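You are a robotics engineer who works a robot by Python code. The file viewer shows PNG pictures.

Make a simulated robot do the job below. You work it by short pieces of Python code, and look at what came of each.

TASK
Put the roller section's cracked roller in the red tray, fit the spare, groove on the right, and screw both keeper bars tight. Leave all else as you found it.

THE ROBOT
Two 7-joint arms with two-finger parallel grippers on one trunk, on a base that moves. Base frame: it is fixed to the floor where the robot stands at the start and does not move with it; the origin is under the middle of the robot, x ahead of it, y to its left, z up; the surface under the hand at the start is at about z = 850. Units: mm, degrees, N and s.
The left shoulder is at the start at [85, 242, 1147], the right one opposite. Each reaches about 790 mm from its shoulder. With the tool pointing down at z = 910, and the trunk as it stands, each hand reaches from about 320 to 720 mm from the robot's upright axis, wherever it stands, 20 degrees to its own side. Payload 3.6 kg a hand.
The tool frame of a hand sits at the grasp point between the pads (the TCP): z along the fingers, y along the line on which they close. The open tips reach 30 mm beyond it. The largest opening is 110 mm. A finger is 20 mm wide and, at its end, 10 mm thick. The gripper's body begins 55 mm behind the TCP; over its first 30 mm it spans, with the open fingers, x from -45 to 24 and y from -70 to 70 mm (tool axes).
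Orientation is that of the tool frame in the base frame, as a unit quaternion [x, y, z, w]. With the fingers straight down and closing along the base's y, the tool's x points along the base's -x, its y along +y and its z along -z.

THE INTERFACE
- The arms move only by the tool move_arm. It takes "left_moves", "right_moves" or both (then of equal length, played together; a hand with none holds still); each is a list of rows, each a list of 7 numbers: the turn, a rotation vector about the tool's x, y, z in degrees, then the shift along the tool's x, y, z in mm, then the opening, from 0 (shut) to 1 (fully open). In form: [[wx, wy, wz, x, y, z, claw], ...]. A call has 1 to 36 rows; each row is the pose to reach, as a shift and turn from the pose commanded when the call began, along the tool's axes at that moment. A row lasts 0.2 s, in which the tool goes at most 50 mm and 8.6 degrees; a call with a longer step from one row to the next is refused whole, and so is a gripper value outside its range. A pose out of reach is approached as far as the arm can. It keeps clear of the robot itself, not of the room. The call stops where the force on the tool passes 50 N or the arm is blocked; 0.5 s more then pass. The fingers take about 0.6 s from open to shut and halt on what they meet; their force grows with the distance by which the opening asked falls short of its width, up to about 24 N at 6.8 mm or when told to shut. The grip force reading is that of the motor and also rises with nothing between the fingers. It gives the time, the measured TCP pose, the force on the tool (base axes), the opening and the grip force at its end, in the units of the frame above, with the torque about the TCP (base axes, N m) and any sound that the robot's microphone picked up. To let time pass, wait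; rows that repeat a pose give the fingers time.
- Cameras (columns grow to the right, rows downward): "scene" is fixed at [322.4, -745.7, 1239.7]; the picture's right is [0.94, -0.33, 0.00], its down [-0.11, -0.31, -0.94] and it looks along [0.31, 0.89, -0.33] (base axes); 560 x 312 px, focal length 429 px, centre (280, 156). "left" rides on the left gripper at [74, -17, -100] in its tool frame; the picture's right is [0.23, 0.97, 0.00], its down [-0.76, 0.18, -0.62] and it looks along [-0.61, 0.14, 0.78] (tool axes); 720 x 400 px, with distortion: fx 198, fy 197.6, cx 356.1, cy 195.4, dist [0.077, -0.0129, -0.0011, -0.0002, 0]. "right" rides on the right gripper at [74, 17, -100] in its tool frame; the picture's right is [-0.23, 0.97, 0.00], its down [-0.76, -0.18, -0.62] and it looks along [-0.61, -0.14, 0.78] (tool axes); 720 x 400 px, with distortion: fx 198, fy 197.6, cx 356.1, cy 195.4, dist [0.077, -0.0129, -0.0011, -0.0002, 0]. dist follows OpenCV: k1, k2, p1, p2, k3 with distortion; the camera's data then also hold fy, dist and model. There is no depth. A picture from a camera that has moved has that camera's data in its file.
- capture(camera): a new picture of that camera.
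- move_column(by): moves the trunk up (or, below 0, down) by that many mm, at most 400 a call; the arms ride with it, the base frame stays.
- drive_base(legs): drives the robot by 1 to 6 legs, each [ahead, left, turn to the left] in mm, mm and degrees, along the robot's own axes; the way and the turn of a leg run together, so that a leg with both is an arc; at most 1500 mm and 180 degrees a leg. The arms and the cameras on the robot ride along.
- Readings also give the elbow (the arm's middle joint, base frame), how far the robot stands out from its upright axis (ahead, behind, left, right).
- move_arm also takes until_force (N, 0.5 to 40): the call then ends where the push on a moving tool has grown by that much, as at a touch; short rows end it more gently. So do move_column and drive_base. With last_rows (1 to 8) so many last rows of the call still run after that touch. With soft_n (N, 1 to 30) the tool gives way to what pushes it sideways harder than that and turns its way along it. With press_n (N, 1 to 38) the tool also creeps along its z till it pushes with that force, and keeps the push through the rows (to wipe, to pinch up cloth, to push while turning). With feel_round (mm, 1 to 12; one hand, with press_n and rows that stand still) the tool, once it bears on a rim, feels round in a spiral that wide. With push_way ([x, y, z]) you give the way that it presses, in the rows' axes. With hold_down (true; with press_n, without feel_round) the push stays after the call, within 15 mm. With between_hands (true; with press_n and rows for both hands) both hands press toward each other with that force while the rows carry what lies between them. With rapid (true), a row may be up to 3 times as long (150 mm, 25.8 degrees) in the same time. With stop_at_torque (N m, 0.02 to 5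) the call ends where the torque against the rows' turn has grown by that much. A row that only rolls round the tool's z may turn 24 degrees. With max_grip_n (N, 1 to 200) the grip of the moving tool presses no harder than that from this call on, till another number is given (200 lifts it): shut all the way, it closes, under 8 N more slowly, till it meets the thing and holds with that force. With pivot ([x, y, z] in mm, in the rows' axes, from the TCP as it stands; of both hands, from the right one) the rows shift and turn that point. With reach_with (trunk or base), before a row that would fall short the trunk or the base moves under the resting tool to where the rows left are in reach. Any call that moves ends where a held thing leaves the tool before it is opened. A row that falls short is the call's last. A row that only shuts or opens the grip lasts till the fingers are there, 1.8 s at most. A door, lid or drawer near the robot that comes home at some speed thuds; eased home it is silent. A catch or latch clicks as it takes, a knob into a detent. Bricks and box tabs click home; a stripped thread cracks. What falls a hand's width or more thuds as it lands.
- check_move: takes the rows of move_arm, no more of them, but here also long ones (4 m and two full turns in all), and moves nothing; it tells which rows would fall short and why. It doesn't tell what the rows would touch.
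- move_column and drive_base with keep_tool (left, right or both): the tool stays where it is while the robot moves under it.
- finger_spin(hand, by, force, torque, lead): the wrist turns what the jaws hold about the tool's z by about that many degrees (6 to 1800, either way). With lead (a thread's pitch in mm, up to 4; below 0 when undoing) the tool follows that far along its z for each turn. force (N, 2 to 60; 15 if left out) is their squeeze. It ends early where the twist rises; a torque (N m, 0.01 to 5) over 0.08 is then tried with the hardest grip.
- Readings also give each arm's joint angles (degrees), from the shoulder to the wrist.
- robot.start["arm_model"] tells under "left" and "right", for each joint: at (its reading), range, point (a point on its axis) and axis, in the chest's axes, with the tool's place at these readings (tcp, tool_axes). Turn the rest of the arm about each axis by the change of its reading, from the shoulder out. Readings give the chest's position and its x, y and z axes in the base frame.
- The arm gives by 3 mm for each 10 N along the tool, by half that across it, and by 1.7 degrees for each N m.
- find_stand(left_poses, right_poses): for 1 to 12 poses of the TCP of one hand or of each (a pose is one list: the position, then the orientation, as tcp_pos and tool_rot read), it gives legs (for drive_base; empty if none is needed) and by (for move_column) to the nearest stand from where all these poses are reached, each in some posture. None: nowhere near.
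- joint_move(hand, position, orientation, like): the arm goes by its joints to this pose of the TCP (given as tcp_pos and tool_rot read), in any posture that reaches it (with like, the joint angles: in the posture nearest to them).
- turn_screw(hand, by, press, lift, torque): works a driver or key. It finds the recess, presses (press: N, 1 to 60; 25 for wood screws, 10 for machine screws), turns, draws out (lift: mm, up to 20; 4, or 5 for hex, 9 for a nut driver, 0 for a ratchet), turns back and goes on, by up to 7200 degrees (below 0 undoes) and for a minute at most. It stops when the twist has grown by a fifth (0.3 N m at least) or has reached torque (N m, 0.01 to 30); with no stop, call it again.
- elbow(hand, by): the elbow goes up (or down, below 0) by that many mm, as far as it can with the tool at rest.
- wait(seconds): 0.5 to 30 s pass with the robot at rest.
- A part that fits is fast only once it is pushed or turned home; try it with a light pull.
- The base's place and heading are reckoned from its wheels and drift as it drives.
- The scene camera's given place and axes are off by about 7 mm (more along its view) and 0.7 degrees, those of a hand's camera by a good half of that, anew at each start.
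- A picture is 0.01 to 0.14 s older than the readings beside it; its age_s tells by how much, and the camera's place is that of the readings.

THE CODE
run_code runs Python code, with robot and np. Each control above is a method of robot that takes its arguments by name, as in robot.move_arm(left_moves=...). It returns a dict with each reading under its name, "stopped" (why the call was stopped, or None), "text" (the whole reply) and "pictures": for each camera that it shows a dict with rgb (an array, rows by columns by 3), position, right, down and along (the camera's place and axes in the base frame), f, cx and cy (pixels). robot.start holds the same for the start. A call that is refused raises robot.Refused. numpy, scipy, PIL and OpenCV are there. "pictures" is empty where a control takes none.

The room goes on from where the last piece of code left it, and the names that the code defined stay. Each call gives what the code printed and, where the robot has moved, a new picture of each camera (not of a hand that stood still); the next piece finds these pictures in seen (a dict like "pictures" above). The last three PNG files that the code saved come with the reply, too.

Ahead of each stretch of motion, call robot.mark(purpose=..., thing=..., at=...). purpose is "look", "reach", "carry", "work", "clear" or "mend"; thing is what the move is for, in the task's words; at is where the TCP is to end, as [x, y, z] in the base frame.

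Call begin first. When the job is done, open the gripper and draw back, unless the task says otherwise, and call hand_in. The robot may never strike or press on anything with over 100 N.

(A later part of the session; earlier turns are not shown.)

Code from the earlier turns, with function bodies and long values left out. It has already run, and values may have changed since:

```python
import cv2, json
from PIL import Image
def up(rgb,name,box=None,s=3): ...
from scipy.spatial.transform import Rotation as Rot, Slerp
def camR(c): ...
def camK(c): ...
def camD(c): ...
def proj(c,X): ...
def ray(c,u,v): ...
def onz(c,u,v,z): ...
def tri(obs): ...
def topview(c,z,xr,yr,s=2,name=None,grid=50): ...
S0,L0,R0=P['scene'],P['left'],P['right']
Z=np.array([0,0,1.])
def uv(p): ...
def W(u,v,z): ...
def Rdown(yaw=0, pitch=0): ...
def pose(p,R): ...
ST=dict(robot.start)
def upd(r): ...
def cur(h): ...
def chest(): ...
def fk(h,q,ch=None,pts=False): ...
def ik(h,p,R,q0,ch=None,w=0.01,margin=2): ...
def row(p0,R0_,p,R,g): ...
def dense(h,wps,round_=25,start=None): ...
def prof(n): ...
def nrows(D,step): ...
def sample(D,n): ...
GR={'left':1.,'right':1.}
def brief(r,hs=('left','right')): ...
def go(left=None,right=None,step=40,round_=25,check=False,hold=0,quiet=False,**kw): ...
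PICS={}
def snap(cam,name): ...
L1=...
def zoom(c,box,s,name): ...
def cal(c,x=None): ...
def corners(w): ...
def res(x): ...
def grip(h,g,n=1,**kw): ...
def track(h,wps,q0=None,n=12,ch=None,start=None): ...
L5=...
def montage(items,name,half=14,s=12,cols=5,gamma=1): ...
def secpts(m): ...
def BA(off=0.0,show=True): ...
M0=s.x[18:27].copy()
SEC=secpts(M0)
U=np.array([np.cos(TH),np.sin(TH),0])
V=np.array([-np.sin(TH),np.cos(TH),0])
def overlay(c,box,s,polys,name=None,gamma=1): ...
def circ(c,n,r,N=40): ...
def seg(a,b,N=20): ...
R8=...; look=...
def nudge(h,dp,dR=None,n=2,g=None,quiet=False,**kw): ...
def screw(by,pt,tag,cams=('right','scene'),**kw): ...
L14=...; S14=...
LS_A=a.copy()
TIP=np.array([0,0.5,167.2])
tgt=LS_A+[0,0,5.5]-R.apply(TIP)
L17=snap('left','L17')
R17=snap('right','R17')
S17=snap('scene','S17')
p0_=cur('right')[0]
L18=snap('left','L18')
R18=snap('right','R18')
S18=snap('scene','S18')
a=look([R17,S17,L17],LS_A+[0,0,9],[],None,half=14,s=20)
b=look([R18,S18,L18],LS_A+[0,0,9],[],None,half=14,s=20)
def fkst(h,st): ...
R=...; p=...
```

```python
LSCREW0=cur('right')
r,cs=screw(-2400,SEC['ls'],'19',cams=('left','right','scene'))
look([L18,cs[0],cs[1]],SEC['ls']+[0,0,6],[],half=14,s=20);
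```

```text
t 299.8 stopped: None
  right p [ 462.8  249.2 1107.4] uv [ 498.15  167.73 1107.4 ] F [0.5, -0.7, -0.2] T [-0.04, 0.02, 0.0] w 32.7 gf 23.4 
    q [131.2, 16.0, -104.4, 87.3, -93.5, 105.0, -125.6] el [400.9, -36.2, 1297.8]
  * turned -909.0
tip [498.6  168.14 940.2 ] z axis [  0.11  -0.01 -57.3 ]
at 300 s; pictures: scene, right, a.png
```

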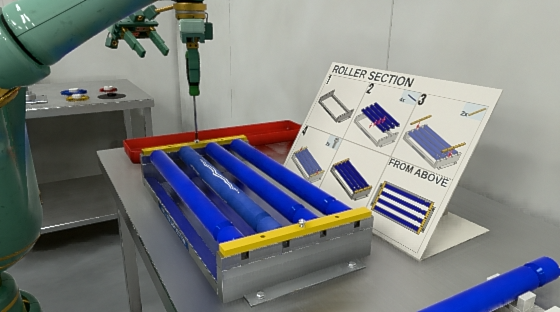

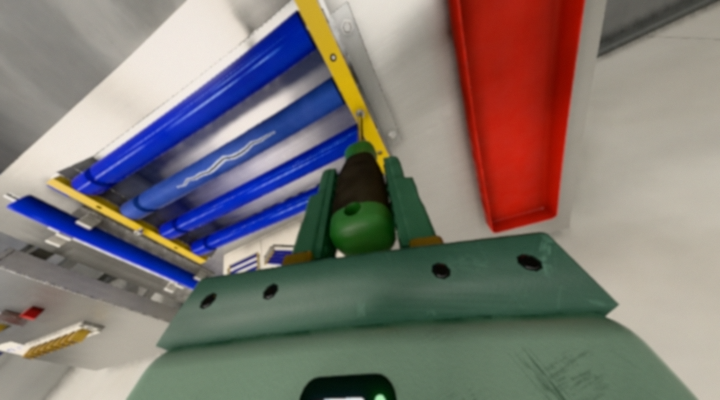

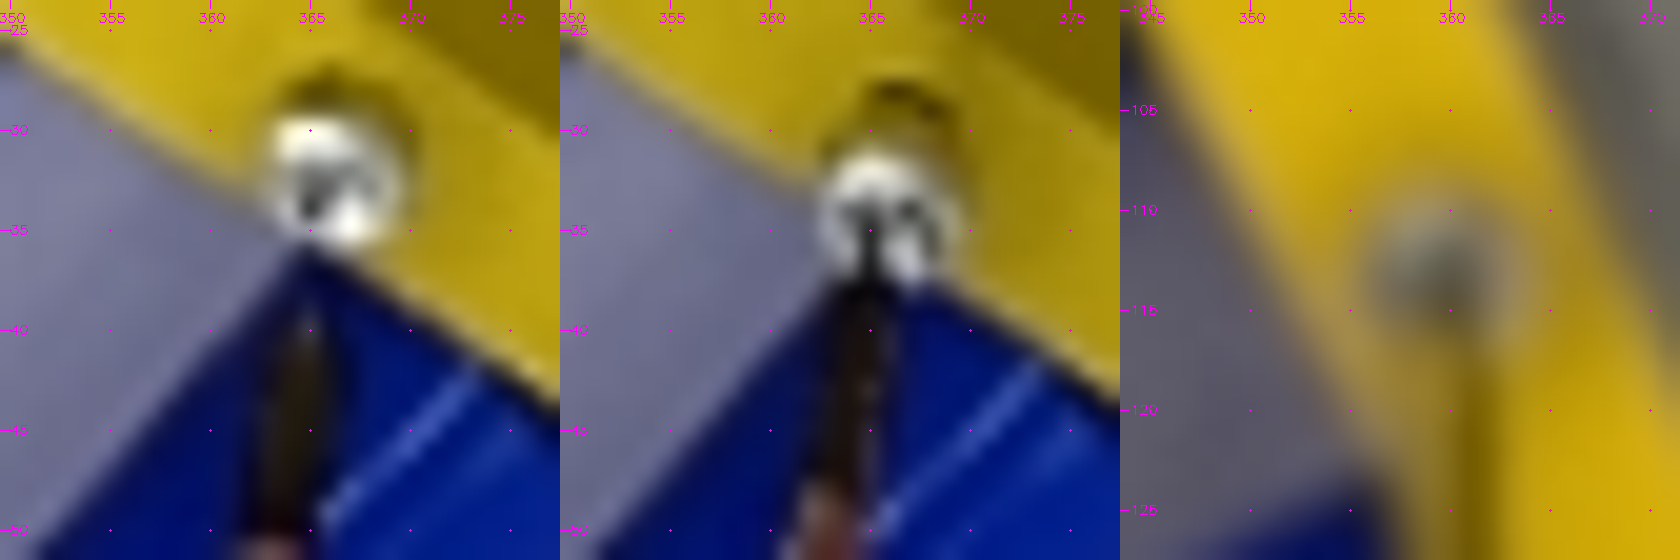

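```python
tot=-909;ims=[L18]
for k in (20,21):
    r,cs=screw(-2450-tot,SEC['ls'],str(k),cams=('left','right','scene'));tot+=r['turned'];ims.append(cs[0])
    if r['stopped'] or tot<-2400: break
print(tot,proj(cal(L18),[LS_A,LS_A+[0,0,5]]))
look(ims,SEC['ls']+[0,0,6],[],half=14,s=20);
```

```text
t 351.4 stopped: None
  right p [ 463.1  250.4 1110.1] uv [ 498.65  168.86 1110.1 ] F [-0.6, 0.3, -1.6] T [0.0, -0.01, 0.04] w 32.6 gf 23.7 
    q [131.7, 15.7, -104.4, 87.0, -93.5, 105.6, -106.7] el [397.9, -32.6, 1302.0]
  * turned -1003.0
tip [499.73 168.59 942.9 ] z axis [  0.31  -0.18 -57.3 ]
t 380.8 stopped: None
  right p [ 461.8  249.7 1105.6] uv [ 497.25  168.39 1105.6 ] F [0.1, 0.2, -0.8] T [0.01, 0.02, 0.02] w 32.6 gf 23.5 
    q [131.0, 15.8, -104.2, 87.4, -93.9, 105.4, -83.5] el [405.0, -34.1, 1297.7]
  * turned -536.0
tip [497.48 168.38 938.4 ] z axis [ -0.05  -0.11 -57.3 ]
-2448.0 [[365.72  32.9 ]
 [365.02  36.87]]
at 381 s; pictures: scene, right, a.png
```

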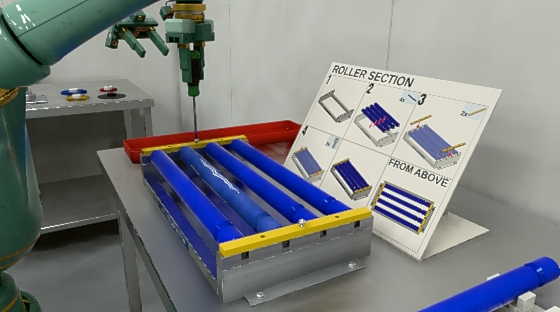

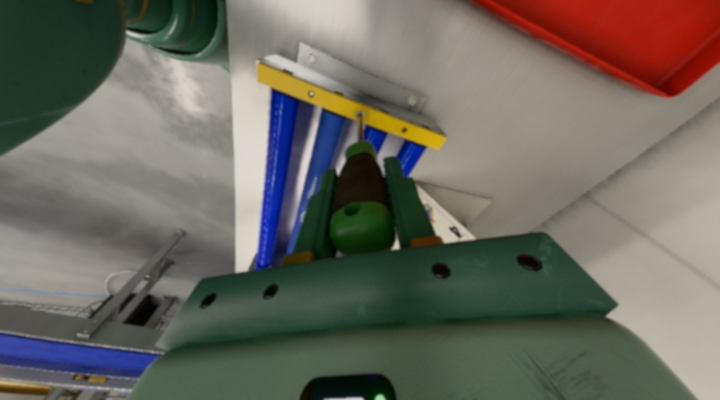

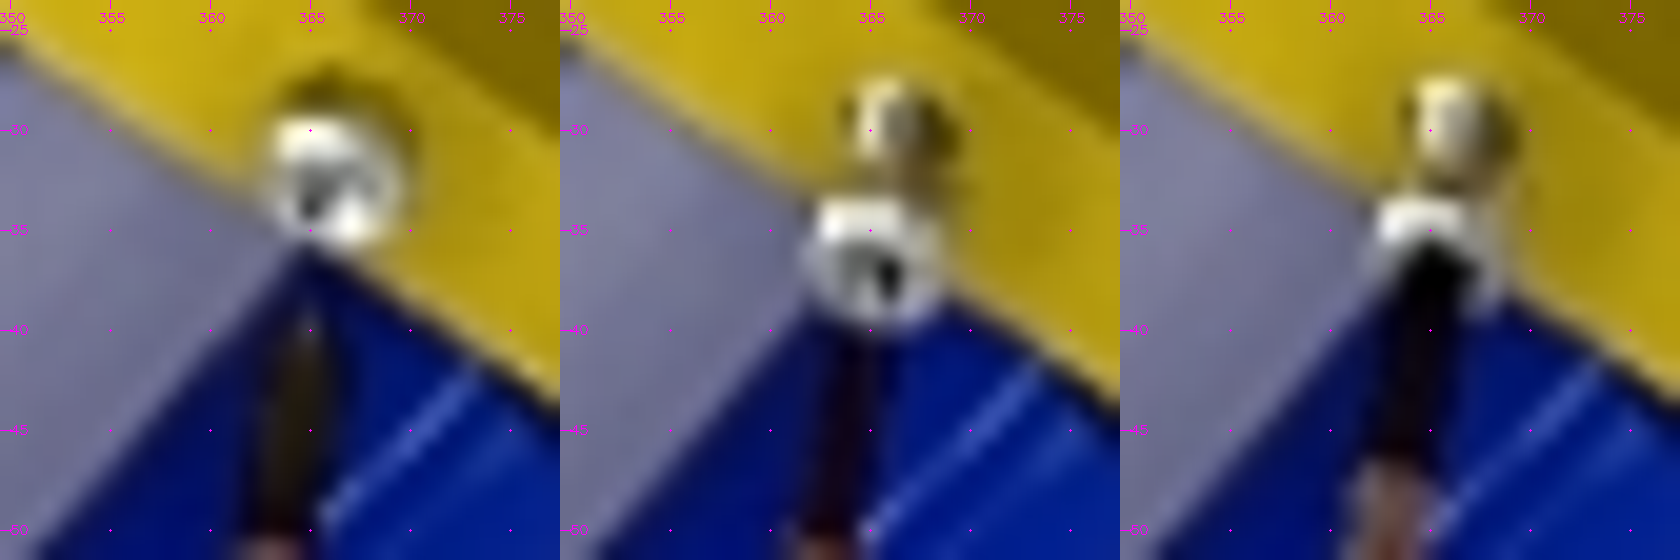

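```python
LSCREW1=cur('right')
R12=PICS['R12'];R19=PICS['R19'];R10=PICS['R10'];R11=PICS['R11']
it=[('R0 near',R0,(210,190)),('R10 near',R10,(252,180)),('R11 near',R11,(282,197)),('L5 near',L5,(290,92)),('R19 near',R19,(14,200)),
    ('R8 far',R8,(550,168)),('R12 far',R12,(586,142)),('R11 far',R11,(492,211)),('L0 far',L0,(88,258)),('S0 far',S0,(546,268)),
    ('R17 tray fr',R17,(116,154)),('R17 tray fl',R17,(144,203)),('R19 tray fr',R19,(494,228)),('R19 tray fl',R19,(554,214)),('L14 tray fr',L14,(624,70)),
    ('L0 tray nr',L0,(574,62)),('L0 tray nl',L0,(675,68)),('S14 tray n',S14,(130,146)),('S0 tray fl',S0,(289,122)),('L1 tray fr',L1,(379,213))]
montage(it,'a.png')
```

```text
at 381 s; pictures: a.png
```

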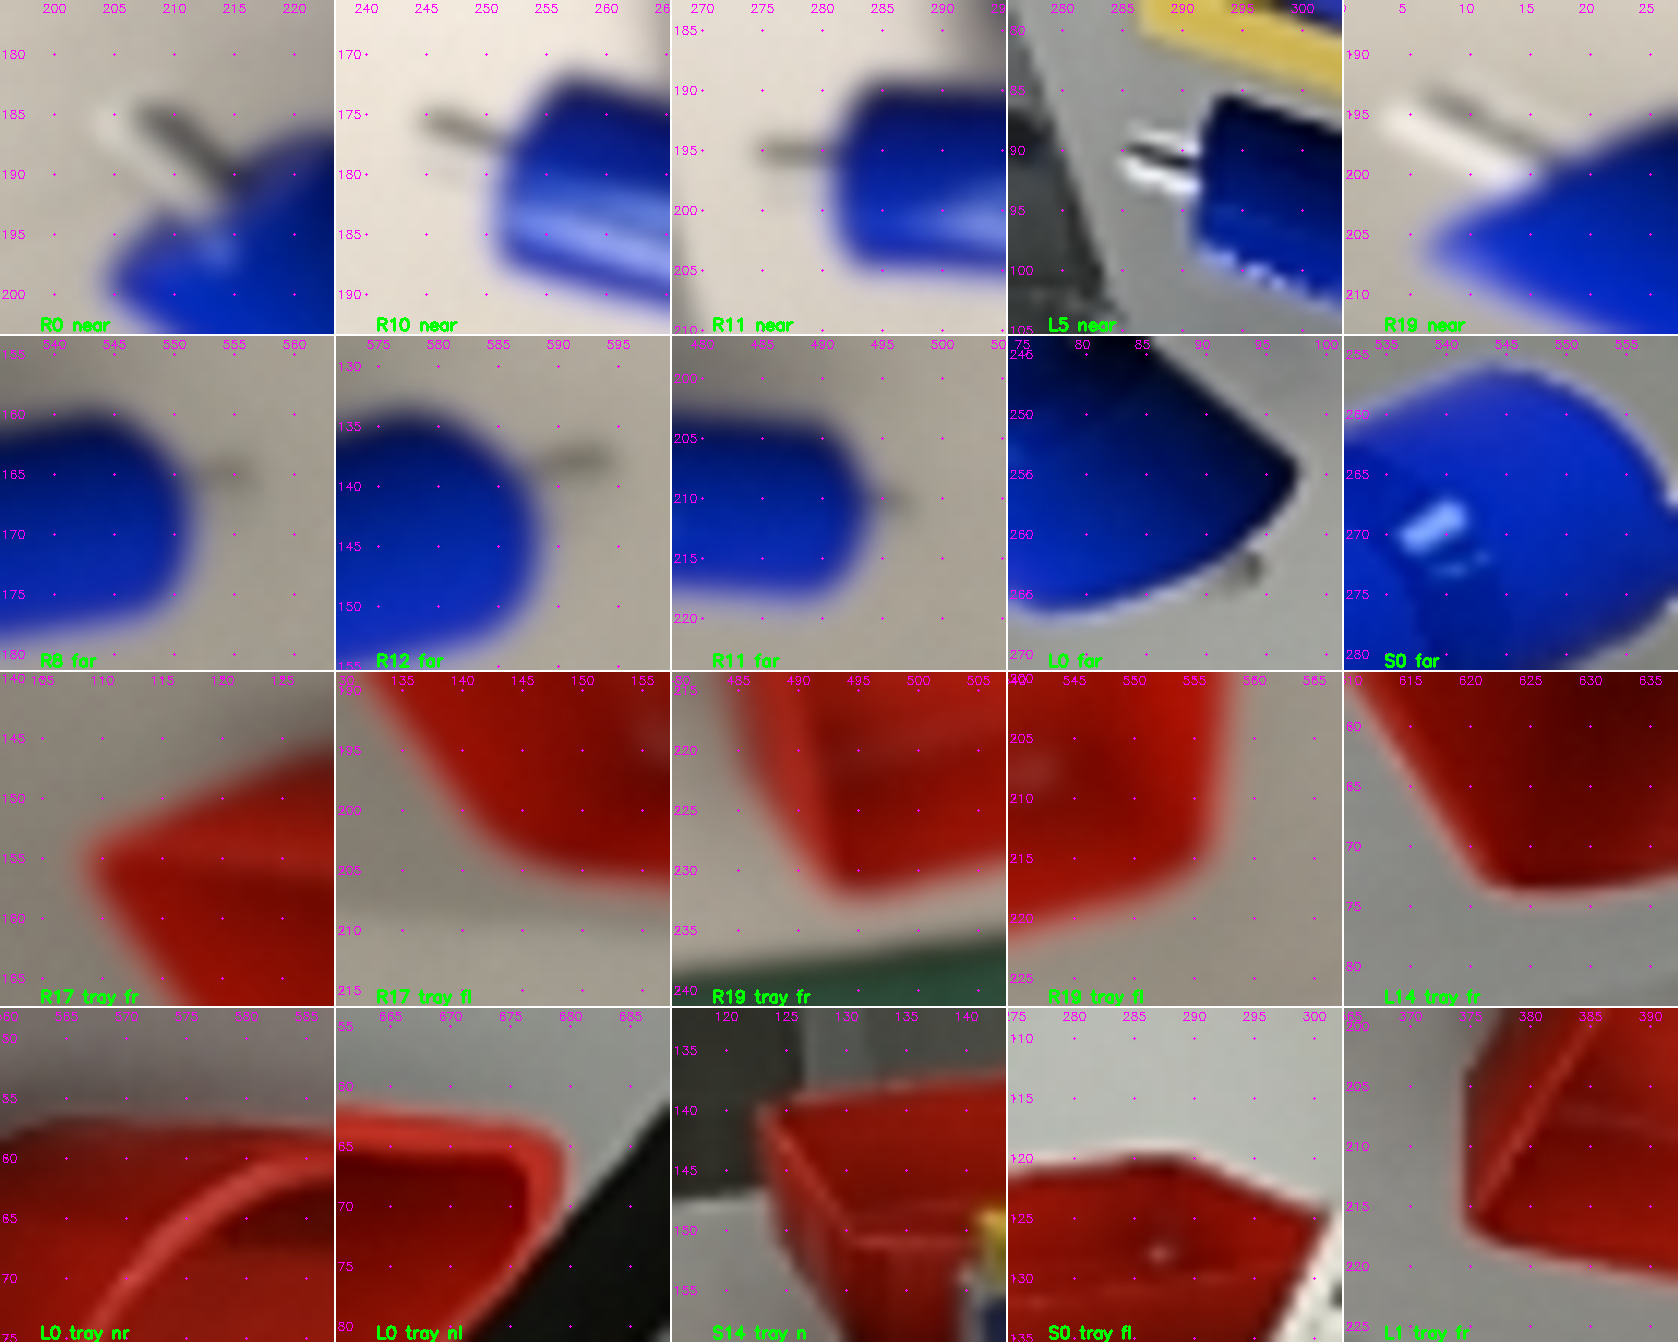

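```python
def T3(*o):
    X,e=tri([(cal(c),a,b) for c,a,b in o]);print(uv(X),np.array(e).tolist());return X
sn=T3((R0,205.7,185.3),(R10,244.2,175.8),(R11,274.4,195.7),(L5,285,90),(R19,4.3,193.7))
sf=T3((R8,556.8,165.5),(R12,594.5,138.2),(R11,497.5,211),(L0,93.5,263.7))
print(np.linalg.norm(sn-sf))
tfr=T3((R17,108,154.8),(R19,492.8,232.7),(L14,621.5,73.5),(L1,374.7,217.3))
tfl=T3((R17,143,204),(R19,556,217),(S0,288.5,119.7))
tnl=T3((L0,679,64.5),(S14,122.5,140));tnr=T3((L0,578,61.5),(S14,130,151))
def rect(u0,u1,v0,v1,z): return np.vstack([seg(W(u0,v0,z),W(u1,v0,z)),seg(W(u1,v0,z),W(u1,v1,z)),seg(W(u1,v1,z),W(u0,v1,z)),seg(W(u0,v1,z),W(u0,v0,z))])
def cylsil(c,a,b,r):
    a=np.array(a);b=np.array(b);d=(b-a)/np.linalg.norm(b-a);w=cal(c)['position']-a;w=w-d*(w@d);D=np.linalg.norm(w);w/=D;n=np.cross(d,w)
    ca=r/D;sa=np.sqrt(1-ca*ca)
    return [seg(a+r*(ca*w+s_*sa*n),b+r*(ca*w+s_*sa*n),40) for s_ in (1,-1)]+[circ(a,d,r),circ(b,d,r)]
UC,VC=uv([M0[0],M0[1],0])[:2];print(UC,VC)
def rollers(c,z=914,r=19,hl=219,pitch=64):
    return sum([cylsil(c,W(UC+k*pitch,VC-hl,z),W(UC+k*pitch,VC+hl,z),r) for k in (-1.5,-.5,.5,1.5)],[])
overlay(L0,(0,0,480,240),3.6,rollers(L0),'a.png');overlay(S14,(130,125,390,312),6,rollers(S14),'b.png');
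```

```text
[ 344.45 -490.85  880.79] [[0.8, -0.9], [-0.2, 0.4], [-0.7, 0.1], [1.3, 0.3], [-1.7, -0.1]]
[ 818.9  -493.37  878.72] [[-0.1, -0.1], [-0.3, -0.2], [-1.3, 0.3], [0.6, 0.9]]
474.457153677691
[893.62 310.07 886.4 ] [[-2.0, -1.8], [0.2, -0.4], [-1.3, 0.9], [1.6, -0.0]]
[901.39 426.94 882.04] [[-1.3, 0.5], [-0.8, -0.8], [-0.1, -0.0]]
[373.37 424.36 884.79] [[1.7, -1.3], [0.5, 0.1]]
[372.98 313.92 885.68] [[2.3, -2.5], [1.0, 0.0]]
498.30709115121726 -64.67755681143089
at 381 s; pictures: a.png, b.png
```

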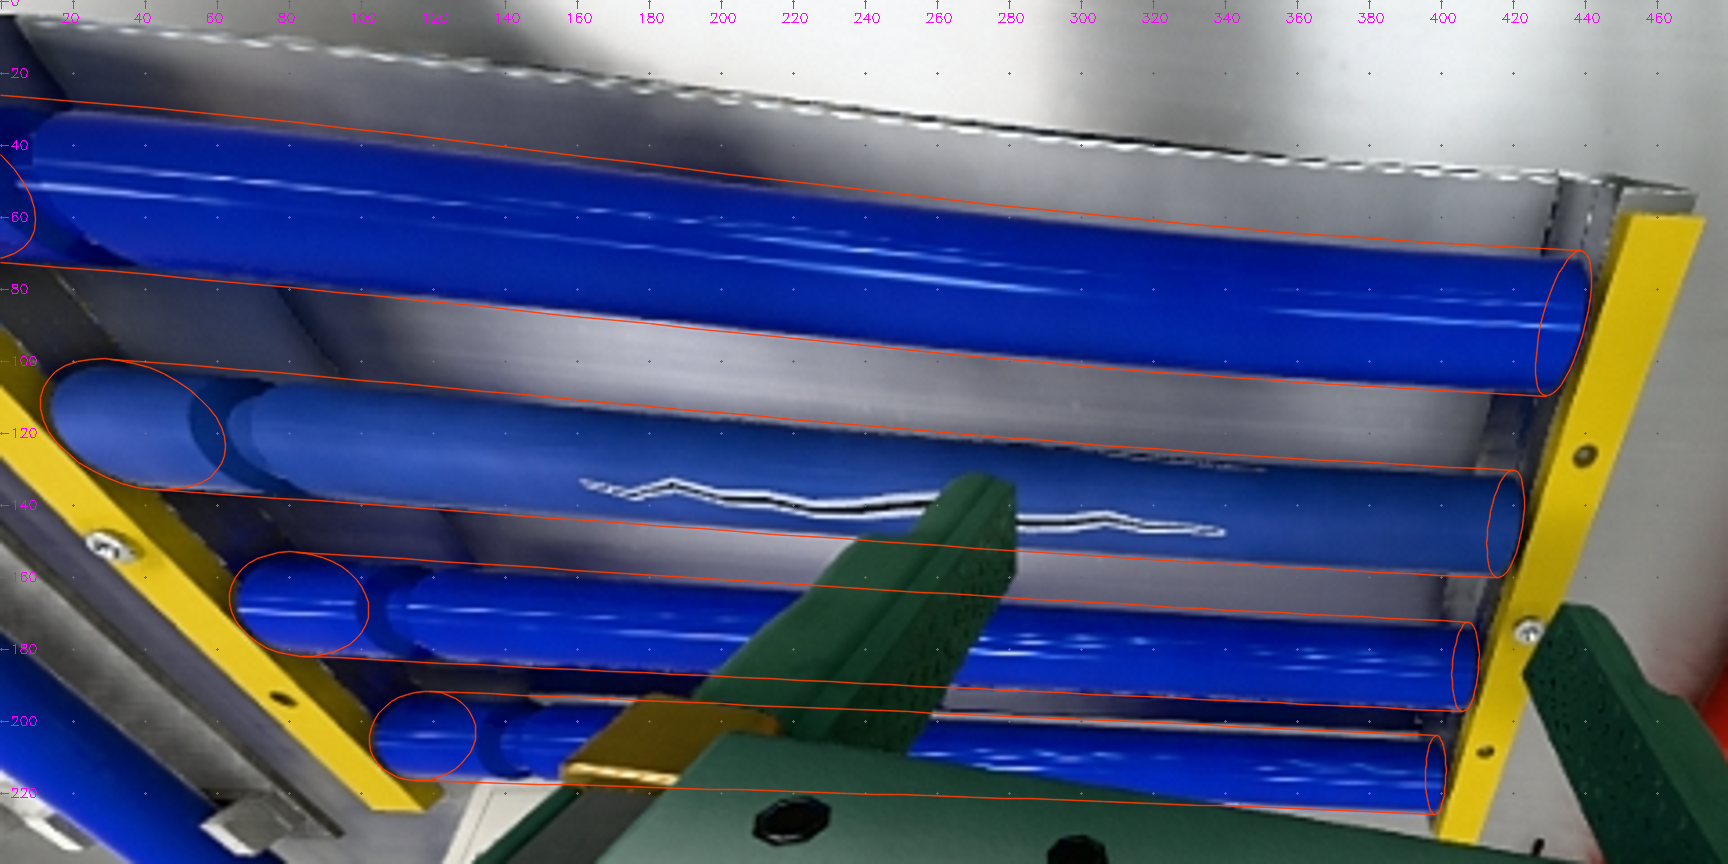

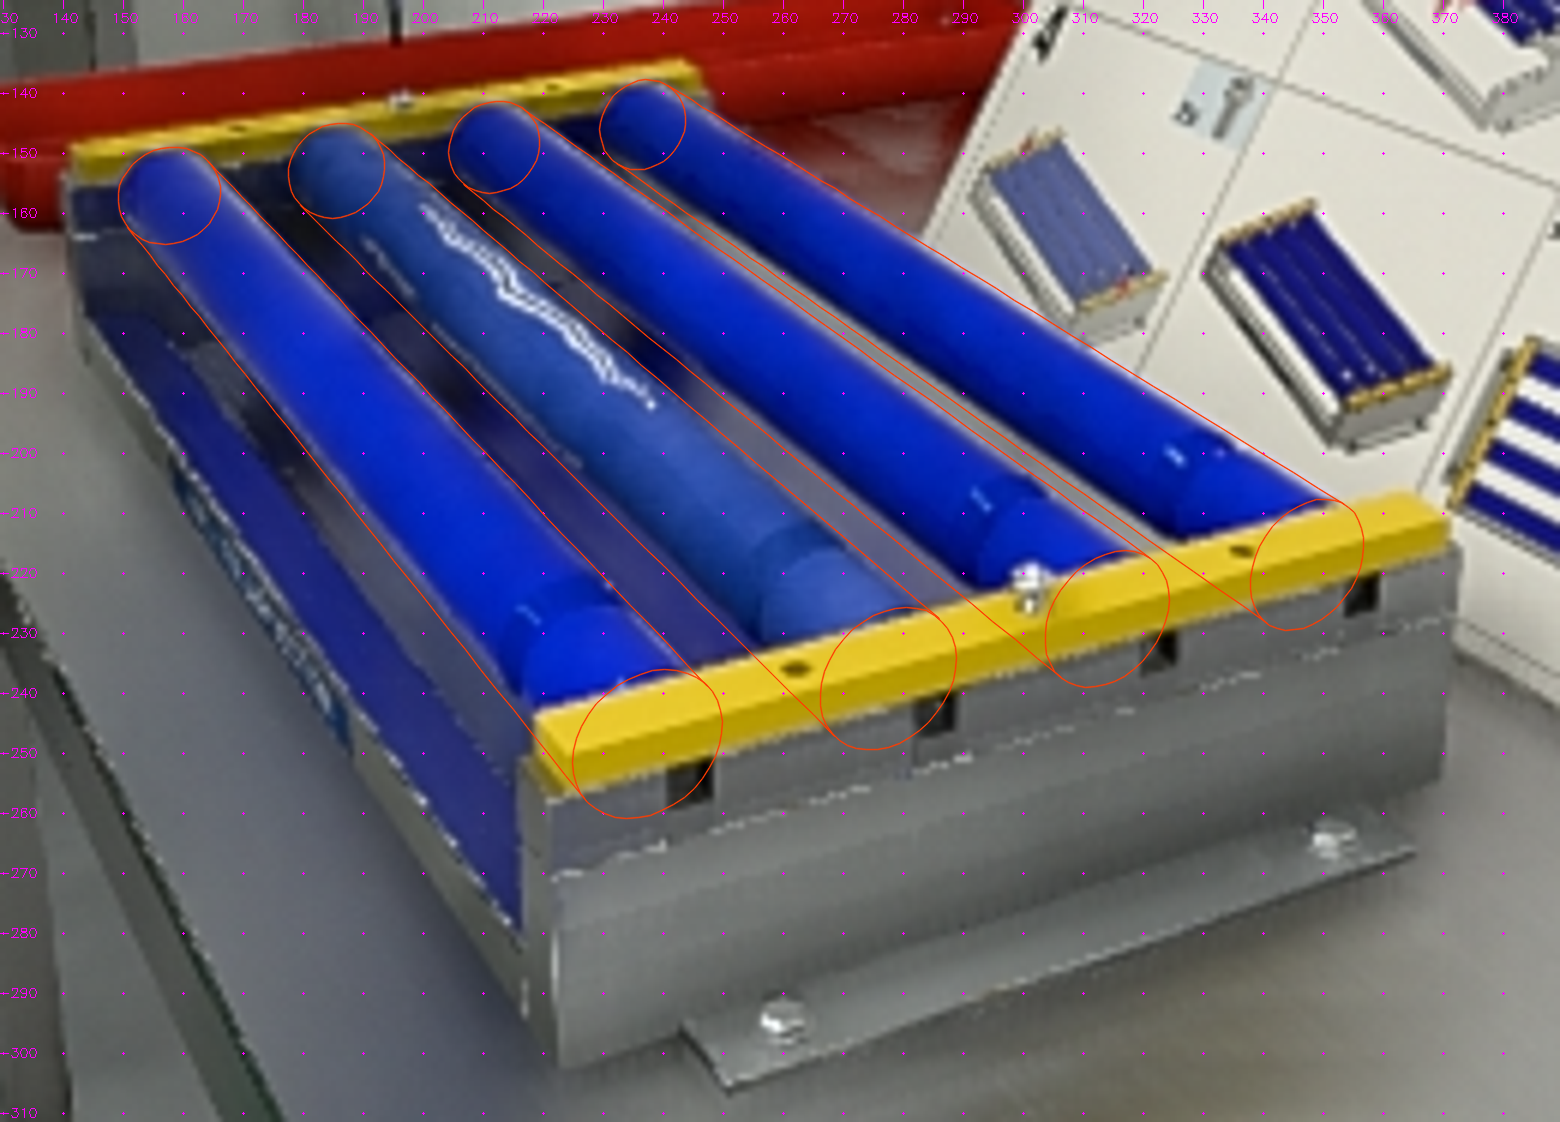

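```python
def topuv(c,z,ur,vr,s=2,name=None,grid=50,polys=()):
    c2=dict(cal(c));M=np.array([U,V,Z])
    for k in ('position','right','down','along'): c2[k]=M@c2[k]
    im=topview(c2,z,ur,vr,s,None,grid)
    for P in polys:
        Q=np.array(P)@M.T;q=np.stack([(vr[1]-Q[:,1])*s,(ur[1]-Q[:,0])*s],1);cv2.polylines(im,[np.round(q).astype(np.int32)],False,(255,60,0),1,cv2.LINE_AA)
    if name: Image.fromarray(im).save(name)
    return im
Image.fromarray(np.hstack([topuv(c,850,(300,850),(-560,-260),2) for c in (R8,R10,S14)])).save('a.png')
st0=PICS['L0']['st']
def chest_at(u,v,hd):
    Rz=Rot.from_euler('z',hd,degrees=True).as_matrix()
    return W(u,v,0)+Rz@np.array([66.3,0,1150.6]),Rz@np.array(st0['chest axes']).T
Y=M0[2]
def lean(R,axis,a): return Rot.from_rotvec(np.array(axis)*a,degrees=True)*R
TG={'lbar':(W(498,167,953),Rdown(Y)),'lpark':(W(500,255,882),Rdown(Y)),'rbar':(W(498,-297,953),Rdown(Y)),'rpark':(W(535,-400,882),Rdown(Y)),'roller':(W(466,-65,925),Rdown(Y-90)),'roller+':(W(466,-65,1000),Rdown(Y-90)),
    'tray':(W(636,360,885),lean(Rdown(Y),U,12)),'spare':(W(582,-488,890),lean(Rdown(Y),U,-22))}
for (u_,v_,hd) in ((0,-195,-18),(0,-180,-22),(15,-200,-15)):
    ch=chest_at(u_,v_,hd);print(u_,v_,hd,'shoulder',uv(fk('left',st0['left_joint angles'],ch,True)[2][1]))
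    for k,(p,R) in TG.items():
        q,e=ik('left',p,R,np.array([115,30,-90,90,130,-100,60.]),ch);print('  ',k,q.round(0),round(e,1),uv(fk('left',q,ch,True)[2][3]).round(0))
    q,e=ik('right',SEC['rs']+[0,0,180],Rdown(-100),np.array(ST['right_joint angles']),ch);print('  rscrew',q.round(0),round(e,1))
```

```text
0 -195 -18 shoulder [ 187.87  -20.63 1147.28]
   lbar [ 104.  114.  -93.  117.  125. -110.   66.] 0.0 [ 236.  289. 1140.]
   lpark [ 104.  117. -105.  102.  114.  -94.   41.] 0.0 [ 219.  291. 1132.]
   rbar [ 116.   33. -111.  104.  127.  -89.  121.] 0.0 [ 494.  -16. 1213.]
   rpark [ 103.   13. -108.   72.  123.  -88.  111.] 0.0 [ 483. -126. 1149.]
   roller [ 103.   81. -100.  135.  117. -102.   23.] 0.0 [ 396.  214. 1145.]
   roller+ [ 112.   81.  -93.  135.  137. -117.   31.] 0.0 [ 395.  214. 1161.]
   tray [  97.   88. -106.   50.  116.  -87.   17.] 0.0 [ 367.  236. 1137.]
   spare [ 95.   8. -98.  52. 118. -70.  89.] 0.0 [ 469. -155. 1114.]
  rscrew [ 128.  -21. -103.   44.  -94.  115.  -73.] 0.0
0 -180 -22 shoulder [ 199.57  -19.16 1147.28]
   lbar [ 103.  120.  -92.  120.  125. -110.   67.] 0.0 [ 237.  292. 1141.]
   lpark [ 104.  123. -105.  105.  113.  -94.   42.] 0.0 [ 219.  293. 1130.]
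   rbar [ 117.   36. -112.  106.  126.  -89.  124.] 0.0 [ 506.  -16. 1212.]
   rpark [ 103.   17. -109.   75.  123.  -87.  113.] 0.0 [ 495. -125. 1151.]
   roller [ 103.   86. -101.  138.  116. -102.   26.] 0.0 [ 406.  217. 1144.]
   roller+ [ 113.   86.  -93.  137.  137. -118.   33.] 0.0 [ 406.  216. 1157.]
   tray [ 100.   95. -108.   55.  114.  -88.   20.] 0.0 [ 364.  247. 1138.]
   spare [ 96.  12. -98.  56. 116. -69.  92.] 0.0 [ 483. -150. 1116.]
  rscrew [ 122.  -21.  -90.   45. -110.  118.  -74.] 9.9
15 -200 -15 shoulder [ 193.48  -16.04 1147.28]
   lbar [ 104.  112.  -93.  119.  125. -110.   68.] 0.0 [ 238.  294. 1141.]
   lpark [ 104.  115. -105.  104.  114.  -93.   42.] 0.0 [ 220.  296. 1134.]
   rbar [ 117.   29. -111.  104.  127.  -88.  122.] 0.0 [ 499.  -17. 1217.]
   rpark [ 103.    9. -108.   72.  123.  -87.  112.] 0.0 [ 487. -125. 1150.]
   roller [ 102.   78.  -99.  136.  116. -102.   25.] 0.0 [ 404.  216. 1145.]
   roller+ [ 112.   78.  -93.  136.  136. -115.   32.] 0.0 [ 403.  216. 1165.]
   tray [  98.   87. -105.   54.  114.  -88.   20.] 0.0 [ 364.  247. 1137.]
   spare [ 95.   4. -98.  52. 117. -70.  90.] 0.0 [ 474. -153. 1114.]
  rscrew [ 129.  -13. -102.   58.  -92.  110.  -63.] 0.0
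at 381 s; pictures: a.png
```

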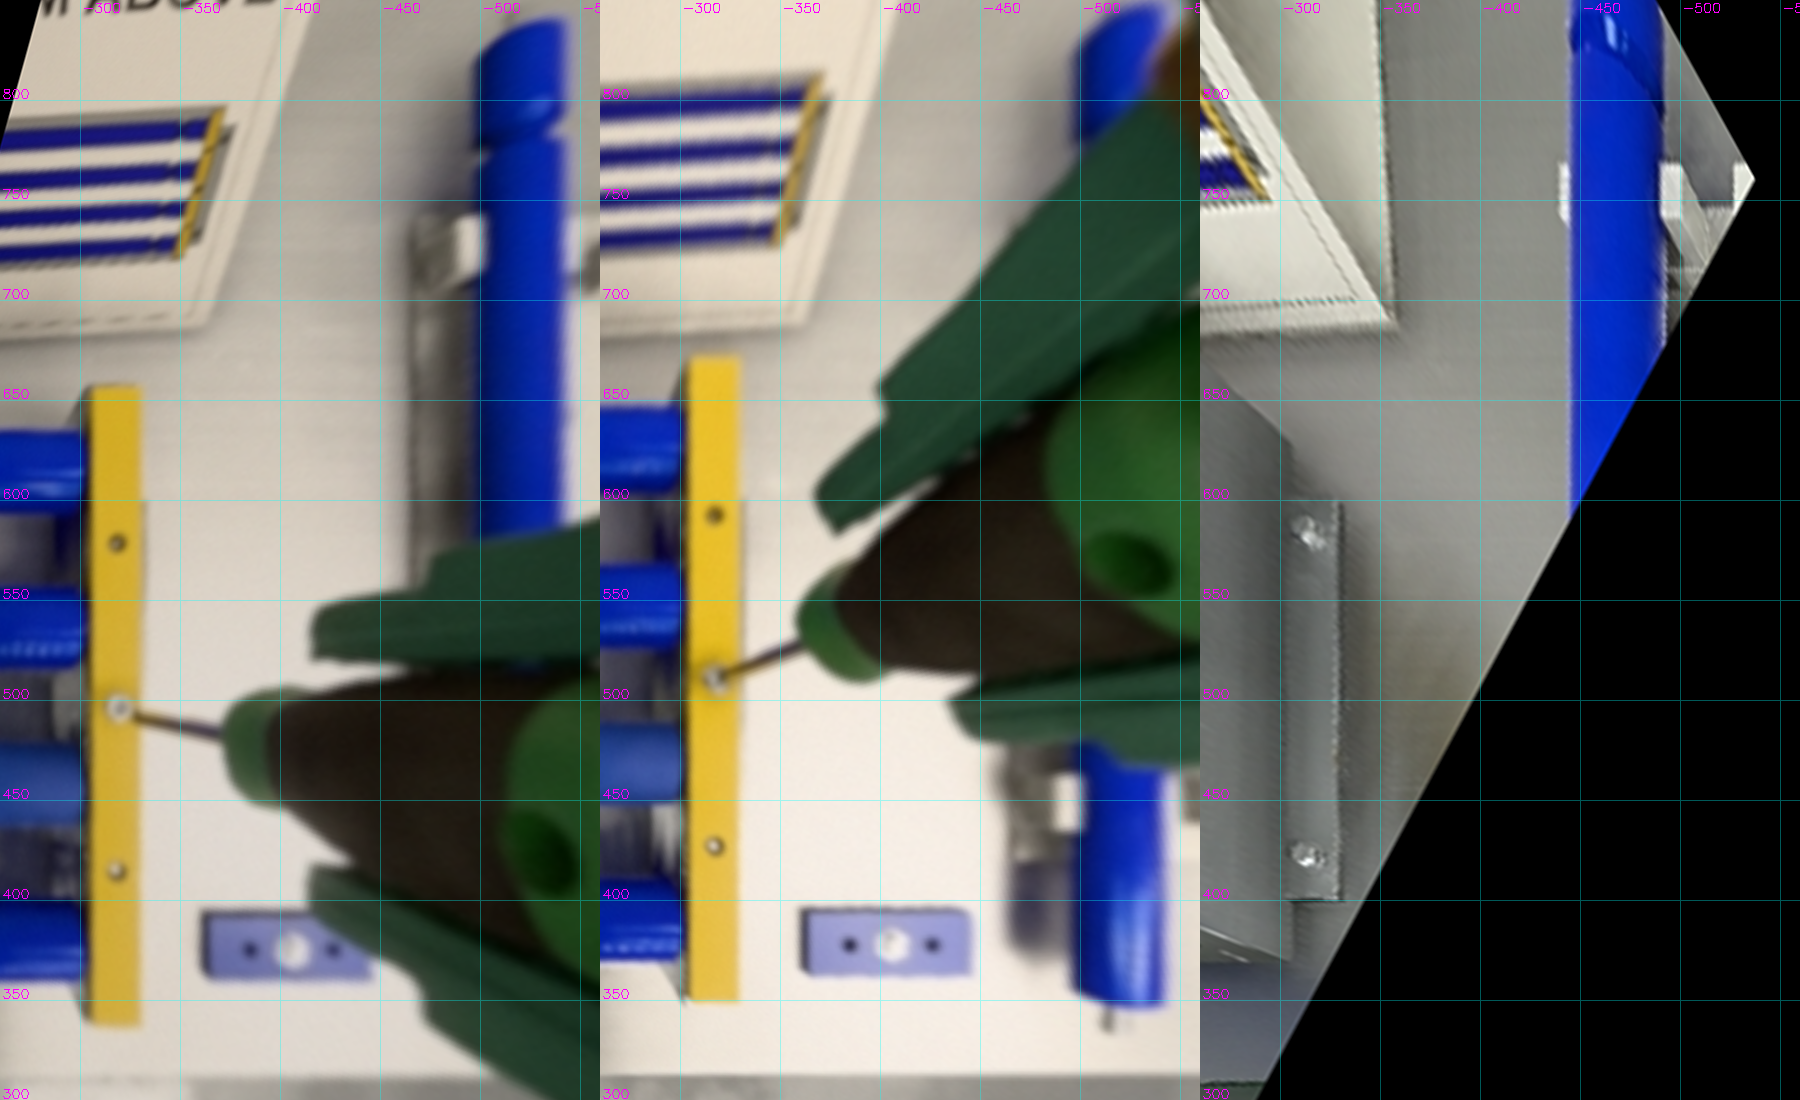

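```python
def cur(h):
    p=np.array(ST[h+'_tcp_pos'],float);R=Rot.from_quat(ST[h+'_tool_rot']);p2,R2=fkst(h,ST)
    if np.linalg.norm(p-p2)>4: return p,R
    return (p+p2)/2,R*Rot.from_rotvec((R.inv()*R2).as_rotvec()/2)
p,R=cur('right');park=np.array([291,115,1195.])
wr=[(p+[0,0,45],None),(park,None)]
if 'every row' in go(right=wr,check=True,round_=10):
    robot.mark(purpose='clear',thing='left keeper bar screw',at=list(park))
    r=go(right=wr,round_=10)
    robot.mark(purpose='reach',thing='right keeper bar',at=list(W(498,-297,953)))
    r=upd(robot.drive_base(legs=[[64,-360,-29.6]]));brief(r);print(r['robot x, y, heading'])
```

```text
10 rows: every row is in reach
t 383.3 stopped: None
  right p [ 291.3  118.  1195.6] uv [ 307.01   67.27 1195.6 ] F [1.2, 0.4, -1.1] T [0.0, 0.02, 0.0] w 32.6 gf 24.0 
    q [147.5, 37.9, -87.6, 123.9, -80.3, 115.9, -67.1] el [345.2, -164.8, 1342.7]
  * right joints allow a turn about the tool's z of [240.0, -100.0]
t 385.7 stopped: None
  left p [ 513.9 -185.4 1142.3] uv [ 475.35 -269.27 1142.3 ] F [0.6, -0.1, -0.6] T [0.0, -0.01, 0.01] w 55.5 gf 0.1 
    q [90.8, 58.1, -57.0, 121.5, 129.2, -70.2, 7.4] el [430.0, 218.4, 1133.1]
  right p [ 296.7 -383.  1194.5] uv [ 227.98 -427.49 1194.5 ] F [0.2, 0.3, -0.8] T [-0.05, 0.01, 0.01] w 32.6 gf 24.0 
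    q [147.5, 37.4, -87.7, 123.6, -80.4, 116.2, -67.3] el [200.8, -654.9, 1343.2]
[46.5, -190.7, -14.4]
at 386 s; pictures: scene, right, left
```

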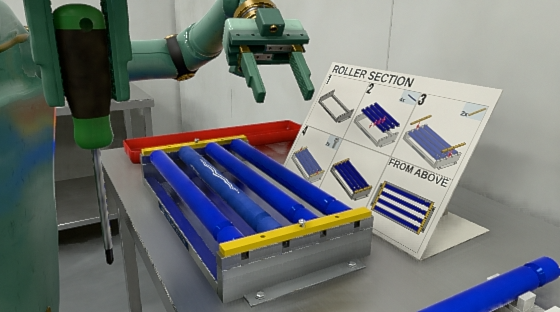

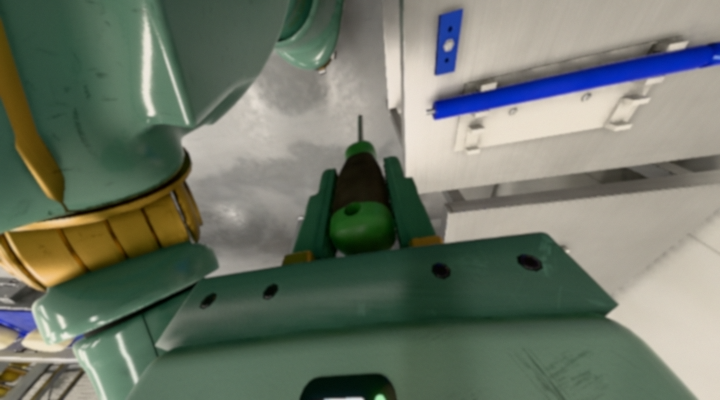

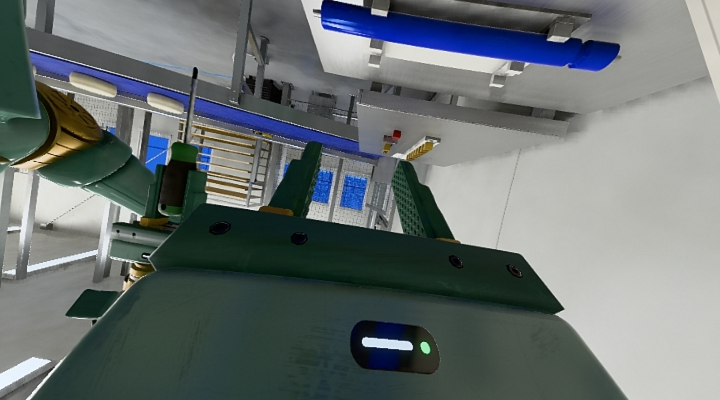

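```python
L22=snap('left','L22');R22=snap('right','R22');S22=snap('scene','S22')
CMD={'left':cur('left'),'right':cur('right')}
def go(left=None,right=None,step=40,round_=25,check=False,hold=0,quiet=False,**kw):
    Ds={h:dense(h,w,round_,start=CMD[h]) for h,w in (('left',left),('right',right)) if w}
    n=max(nrows(D,step) for D in Ds.values());args={}
    for h,D in Ds.items():
        p0,Q0=CMD[h];rows=[row(p0,Q0,*e) for e in sample(D,n)];args[h+'_moves']=rows+[rows[-1]]*hold
    if check:
        t=robot.check_move(**args)['text'];print(n,'rows:',t);return t
    r=upd(robot.move_arm(**args,**kw))
    if not quiet: brief(r,tuple(Ds))
    for h,D in Ds.items():
        GR[h]=float(D[-1,7]);tgt=(D[-1,:3],Rot.from_quat(D[-1,3:7]));p,R=cur(h)
        print('   ',h,'meas-cmd',uv(p-tgt[0]),'rot',uv((R*tgt[1].inv()).as_rotvec(degrees=True)))
        CMD[h]=tgt if r['stopped'] is None else (p,R)
    return r
def gochk(**kw):
    k2={k:v for k,v in kw.items() if k in ('left','right','step','round_')}
    t=go(check=True,**k2)
    assert 'every row' in t
    return go(**kw)
RB=Rdown(Y)
robot.mark(purpose='reach',thing='right keeper bar',at=list(W(UC,VC-232,953)))
r=gochk(left=[(W(UC,VC-232,1040),RB,.36),(W(UC,VC-232,990),RB,.36)],round_=15)
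L23=snap('left','L23');S23=snap('scene','S23')
overlay(L23,(260,0,480,240),5,[[SEC[k]] for k in ('rh1','rh2','rfi','rfo')]+[[SEC['rs']+[0,0,5]]]+[seg(SEC['rni'],SEC['rfi']),seg(SEC['rno'],SEC['rfo'])],'a.png');
```

```text
19 rows: every row is in reach
t 389.8 stopped: None
  left p [ 541.5 -207.9  990.6] uv [ 498.77 -296.1   990.6 ] F [0.4, -0.6, 0.5] T [-0.01, 0.02, -0.03] w 40.4 gf 0.1 
    q [116.2, 28.9, -103.9, 102.2, 131.8, -97.3, 124.3] el [487.8, 75.7, 1220.9]
  * left joints allow a turn about the tool's z of [340.0, -80.0]
    left meas-cmd [0.92 0.21 0.77] rot [-0.15 -0.09 -0.11]
at 390 s; pictures: scene, left, a.png
```

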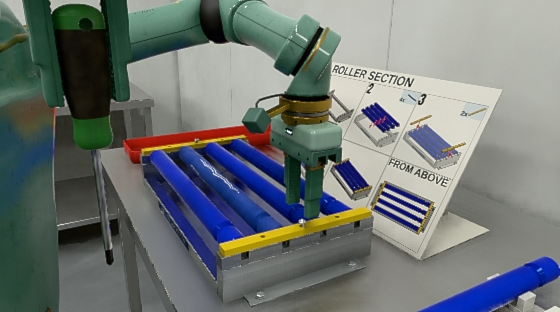

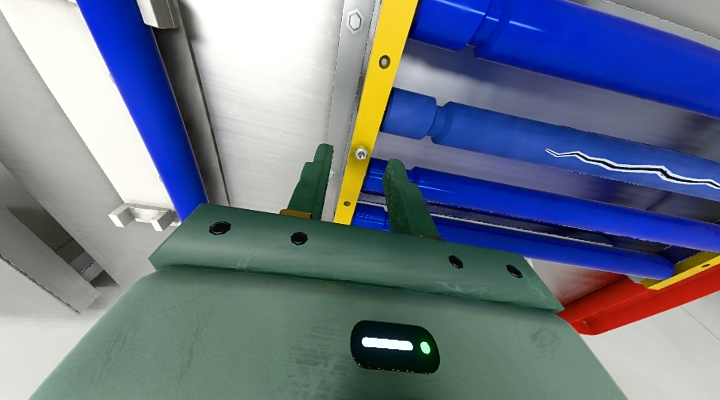

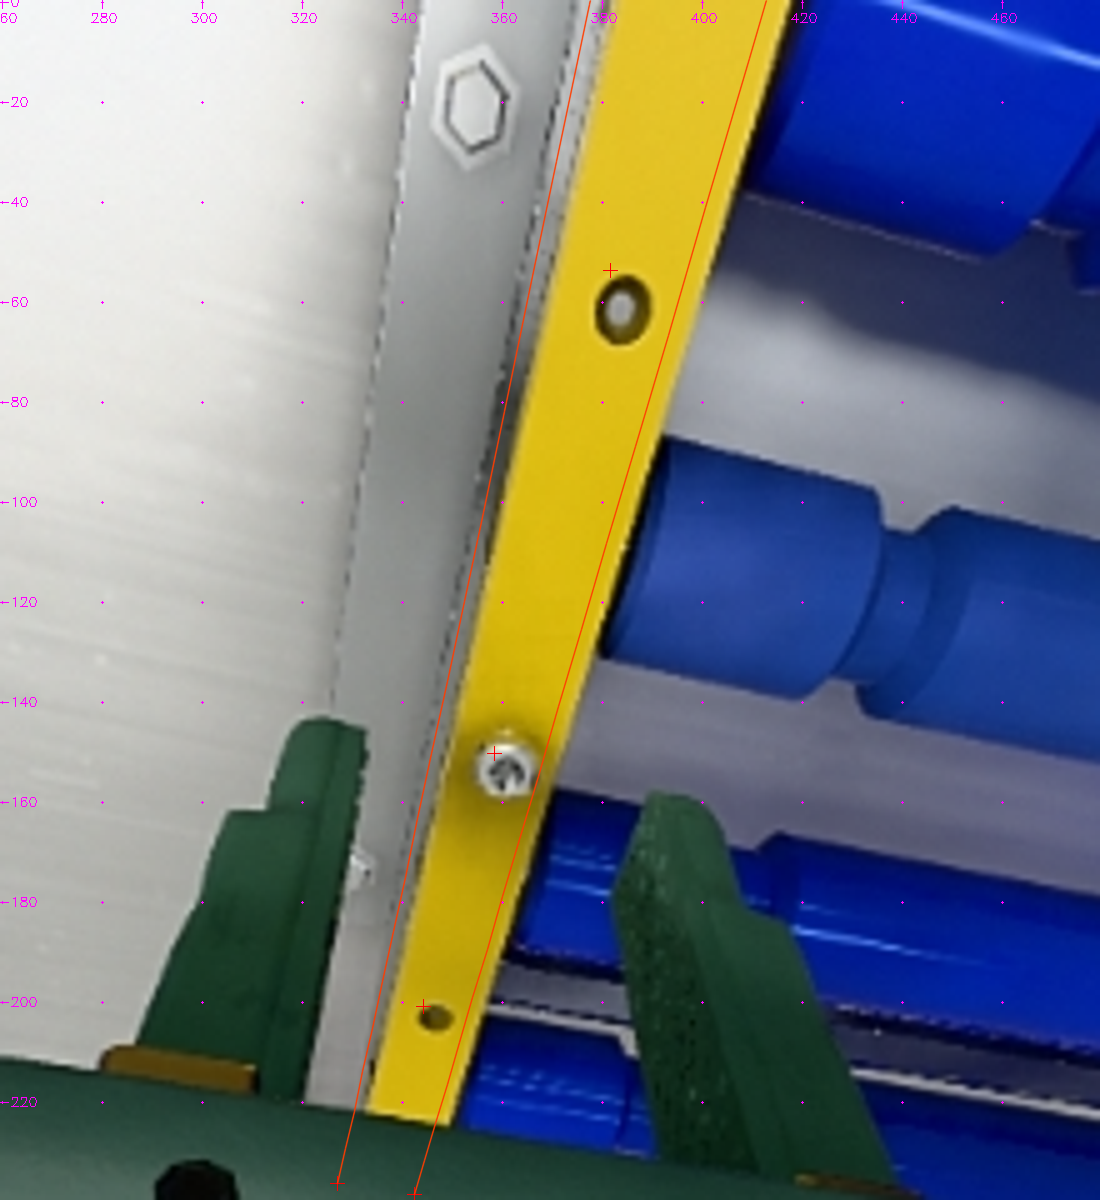

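```python
c=cal(L23)
h1=onz(c,384,61.5,931.3);h2=onz(c,346.7,203.2,931.3);sc=onz(c,360.8,153.8,939.8)
print(uv(h1),uv(h2),uv(sc),np.linalg.norm(h1-h2))
p,R=CMD['left'];print('cam vs cmd',uv(L23['position']-R.apply([74,-17.2,-100.4])-p), np.degrees((camR(L23)@R.as_matrix())-np.array([[0.227,0.974,0],[-0.762,0.1775,-0.623],[-0.6067,0.141,0.7823]])))
a=topuv(L23,931.3,(390,630),(-330,-260),5,grid=10);b=topuv(L23,931.3,(390,630),(130,200),5,grid=10)
Image.fromarray(np.hstack([b,a])).save('a.png')
```

```text
[ 438.01 -293.77  931.3 ] [ 564.9  -293.34  931.3 ] [ 501.23 -293.86  939.8 ] 126.8952474431225
cam vs cmd [ 0.92  0.61 -1.  ] [[-0.13  0.03  0.15]
 [-0.02 -0.    0.03]
 [-0.01 -0.18  0.02]]
at 390 s; pictures: a.png
```

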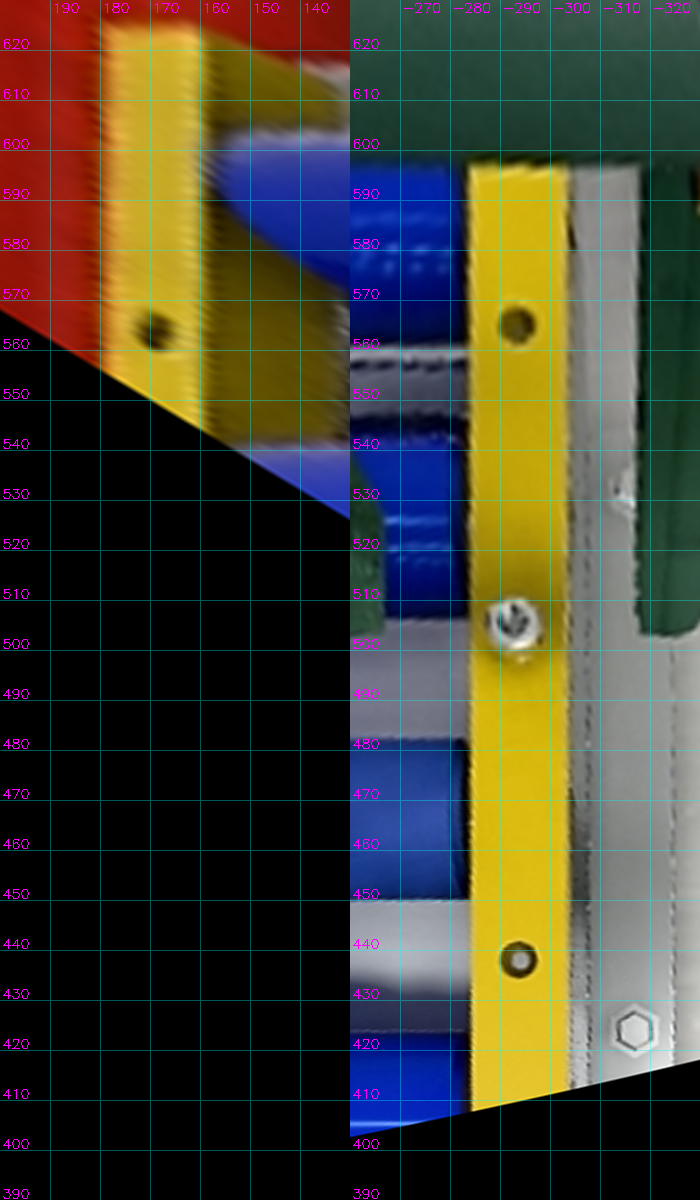

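```python
MOUNT={}
for h in ('left','right'):
    cs=[c for c in PICS.values() if c['cam']==h]
    t=np.mean([c['tcp'][1].inv().apply(c['position']-c['tcp'][0]) for c in cs],0)
    Rm=Rot.from_matrix([camR(c)@c['tcp'][1].as_matrix() for c in cs]).mean().as_matrix();MOUNT[h]=(t,Rm);print(h,t,Rm.round(4).tolist())
MOUNT['left']=(np.array([74,-17.2,-100.3]),MOUNT['left'][1]);MOUNT['right']=(np.array([74,17.2,-100.3]),MOUNT['right'][1])
def atpose(c,p,R):
    d=dict(c);t,Rm=MOUNT[c['cam']];d['position']=p+R.apply(t);d['right'],d['down'],d['along']=Rm@R.as_matrix().T;return d
def snapc(h,name):
    c=snap(h,name);c['cmd']=CMD[h];return atpose(c,*CMD[h])
RB=Rdown(Y+.2);PRB=W(501.1,-294.1,952.5)
robot.mark(purpose='reach',thing='right keeper bar',at=list(PRB))
r=go(left=[(PRB,RB)],step=16)
L24=snapc('left','L24')
r=grip('left',0.0)
L25=snapc('left','L25');S25=snap('scene','S25')
a=topuv(L24,931,(390,580),(-330,-260),5,grid=10);b=topuv(L25,931,(390,580),(-330,-260),5,grid=10)
Image.fromarray(np.hstack([a,b])).save('a.png');zoom(S25,(260,190,350,260),12,'b.png');
```

```text
left [  73.26  -17.25 -100.68] [[0.2268, 0.974, -0.0002], [-0.7618, 0.1772, -0.6231], [-0.6068, 0.1415, 0.7821]]
right [  73.79   17.3  -100.39] [[-0.2272, 0.9739, -0.0001], [-0.7618, -0.1778, -0.6229], [-0.6067, -0.1414, 0.7823]]
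t 391.1 stopped: None
  left p [ 543.3 -205.8  953.7] uv [ 500.9  -294.33  953.7 ] F [-0.7, 0.7, 1.4] T [-0.02, 0.0, -0.02] w 40.4 gf 0.0 
    q [111.9, 29.0, -105.3, 102.5, 126.0, -94.1, 123.8] el [492.5, 74.8, 1196.9]
  * left joints allow a turn about the tool's z of [330.0, -80.0]
    left meas-cmd [-0.14 -0.27  0.97] rot [ 0.14 -0.11 -0.11]
t 391.7 stopped: None
  left p [ 542.9 -205.1  952.3] uv [ 500.62 -293.58  952.3 ] F [0.0, -0.5, -0.8] T [0.01, 0.0, -0.03] w 18.1 gf 23.8 
    q [111.8, 29.0, -105.3, 102.5, 126.0, -94.1, 123.8] el [492.5, 74.8, 1196.9]
  * left_mean force [-0.1, 0.09, 0.09]
  * right_mean force [0.16, 0.18, -0.96]
  * left joints allow a turn about the tool's z of [330.0, -80.0]
at 392 s; pictures: scene, left, a.png, b.png
```

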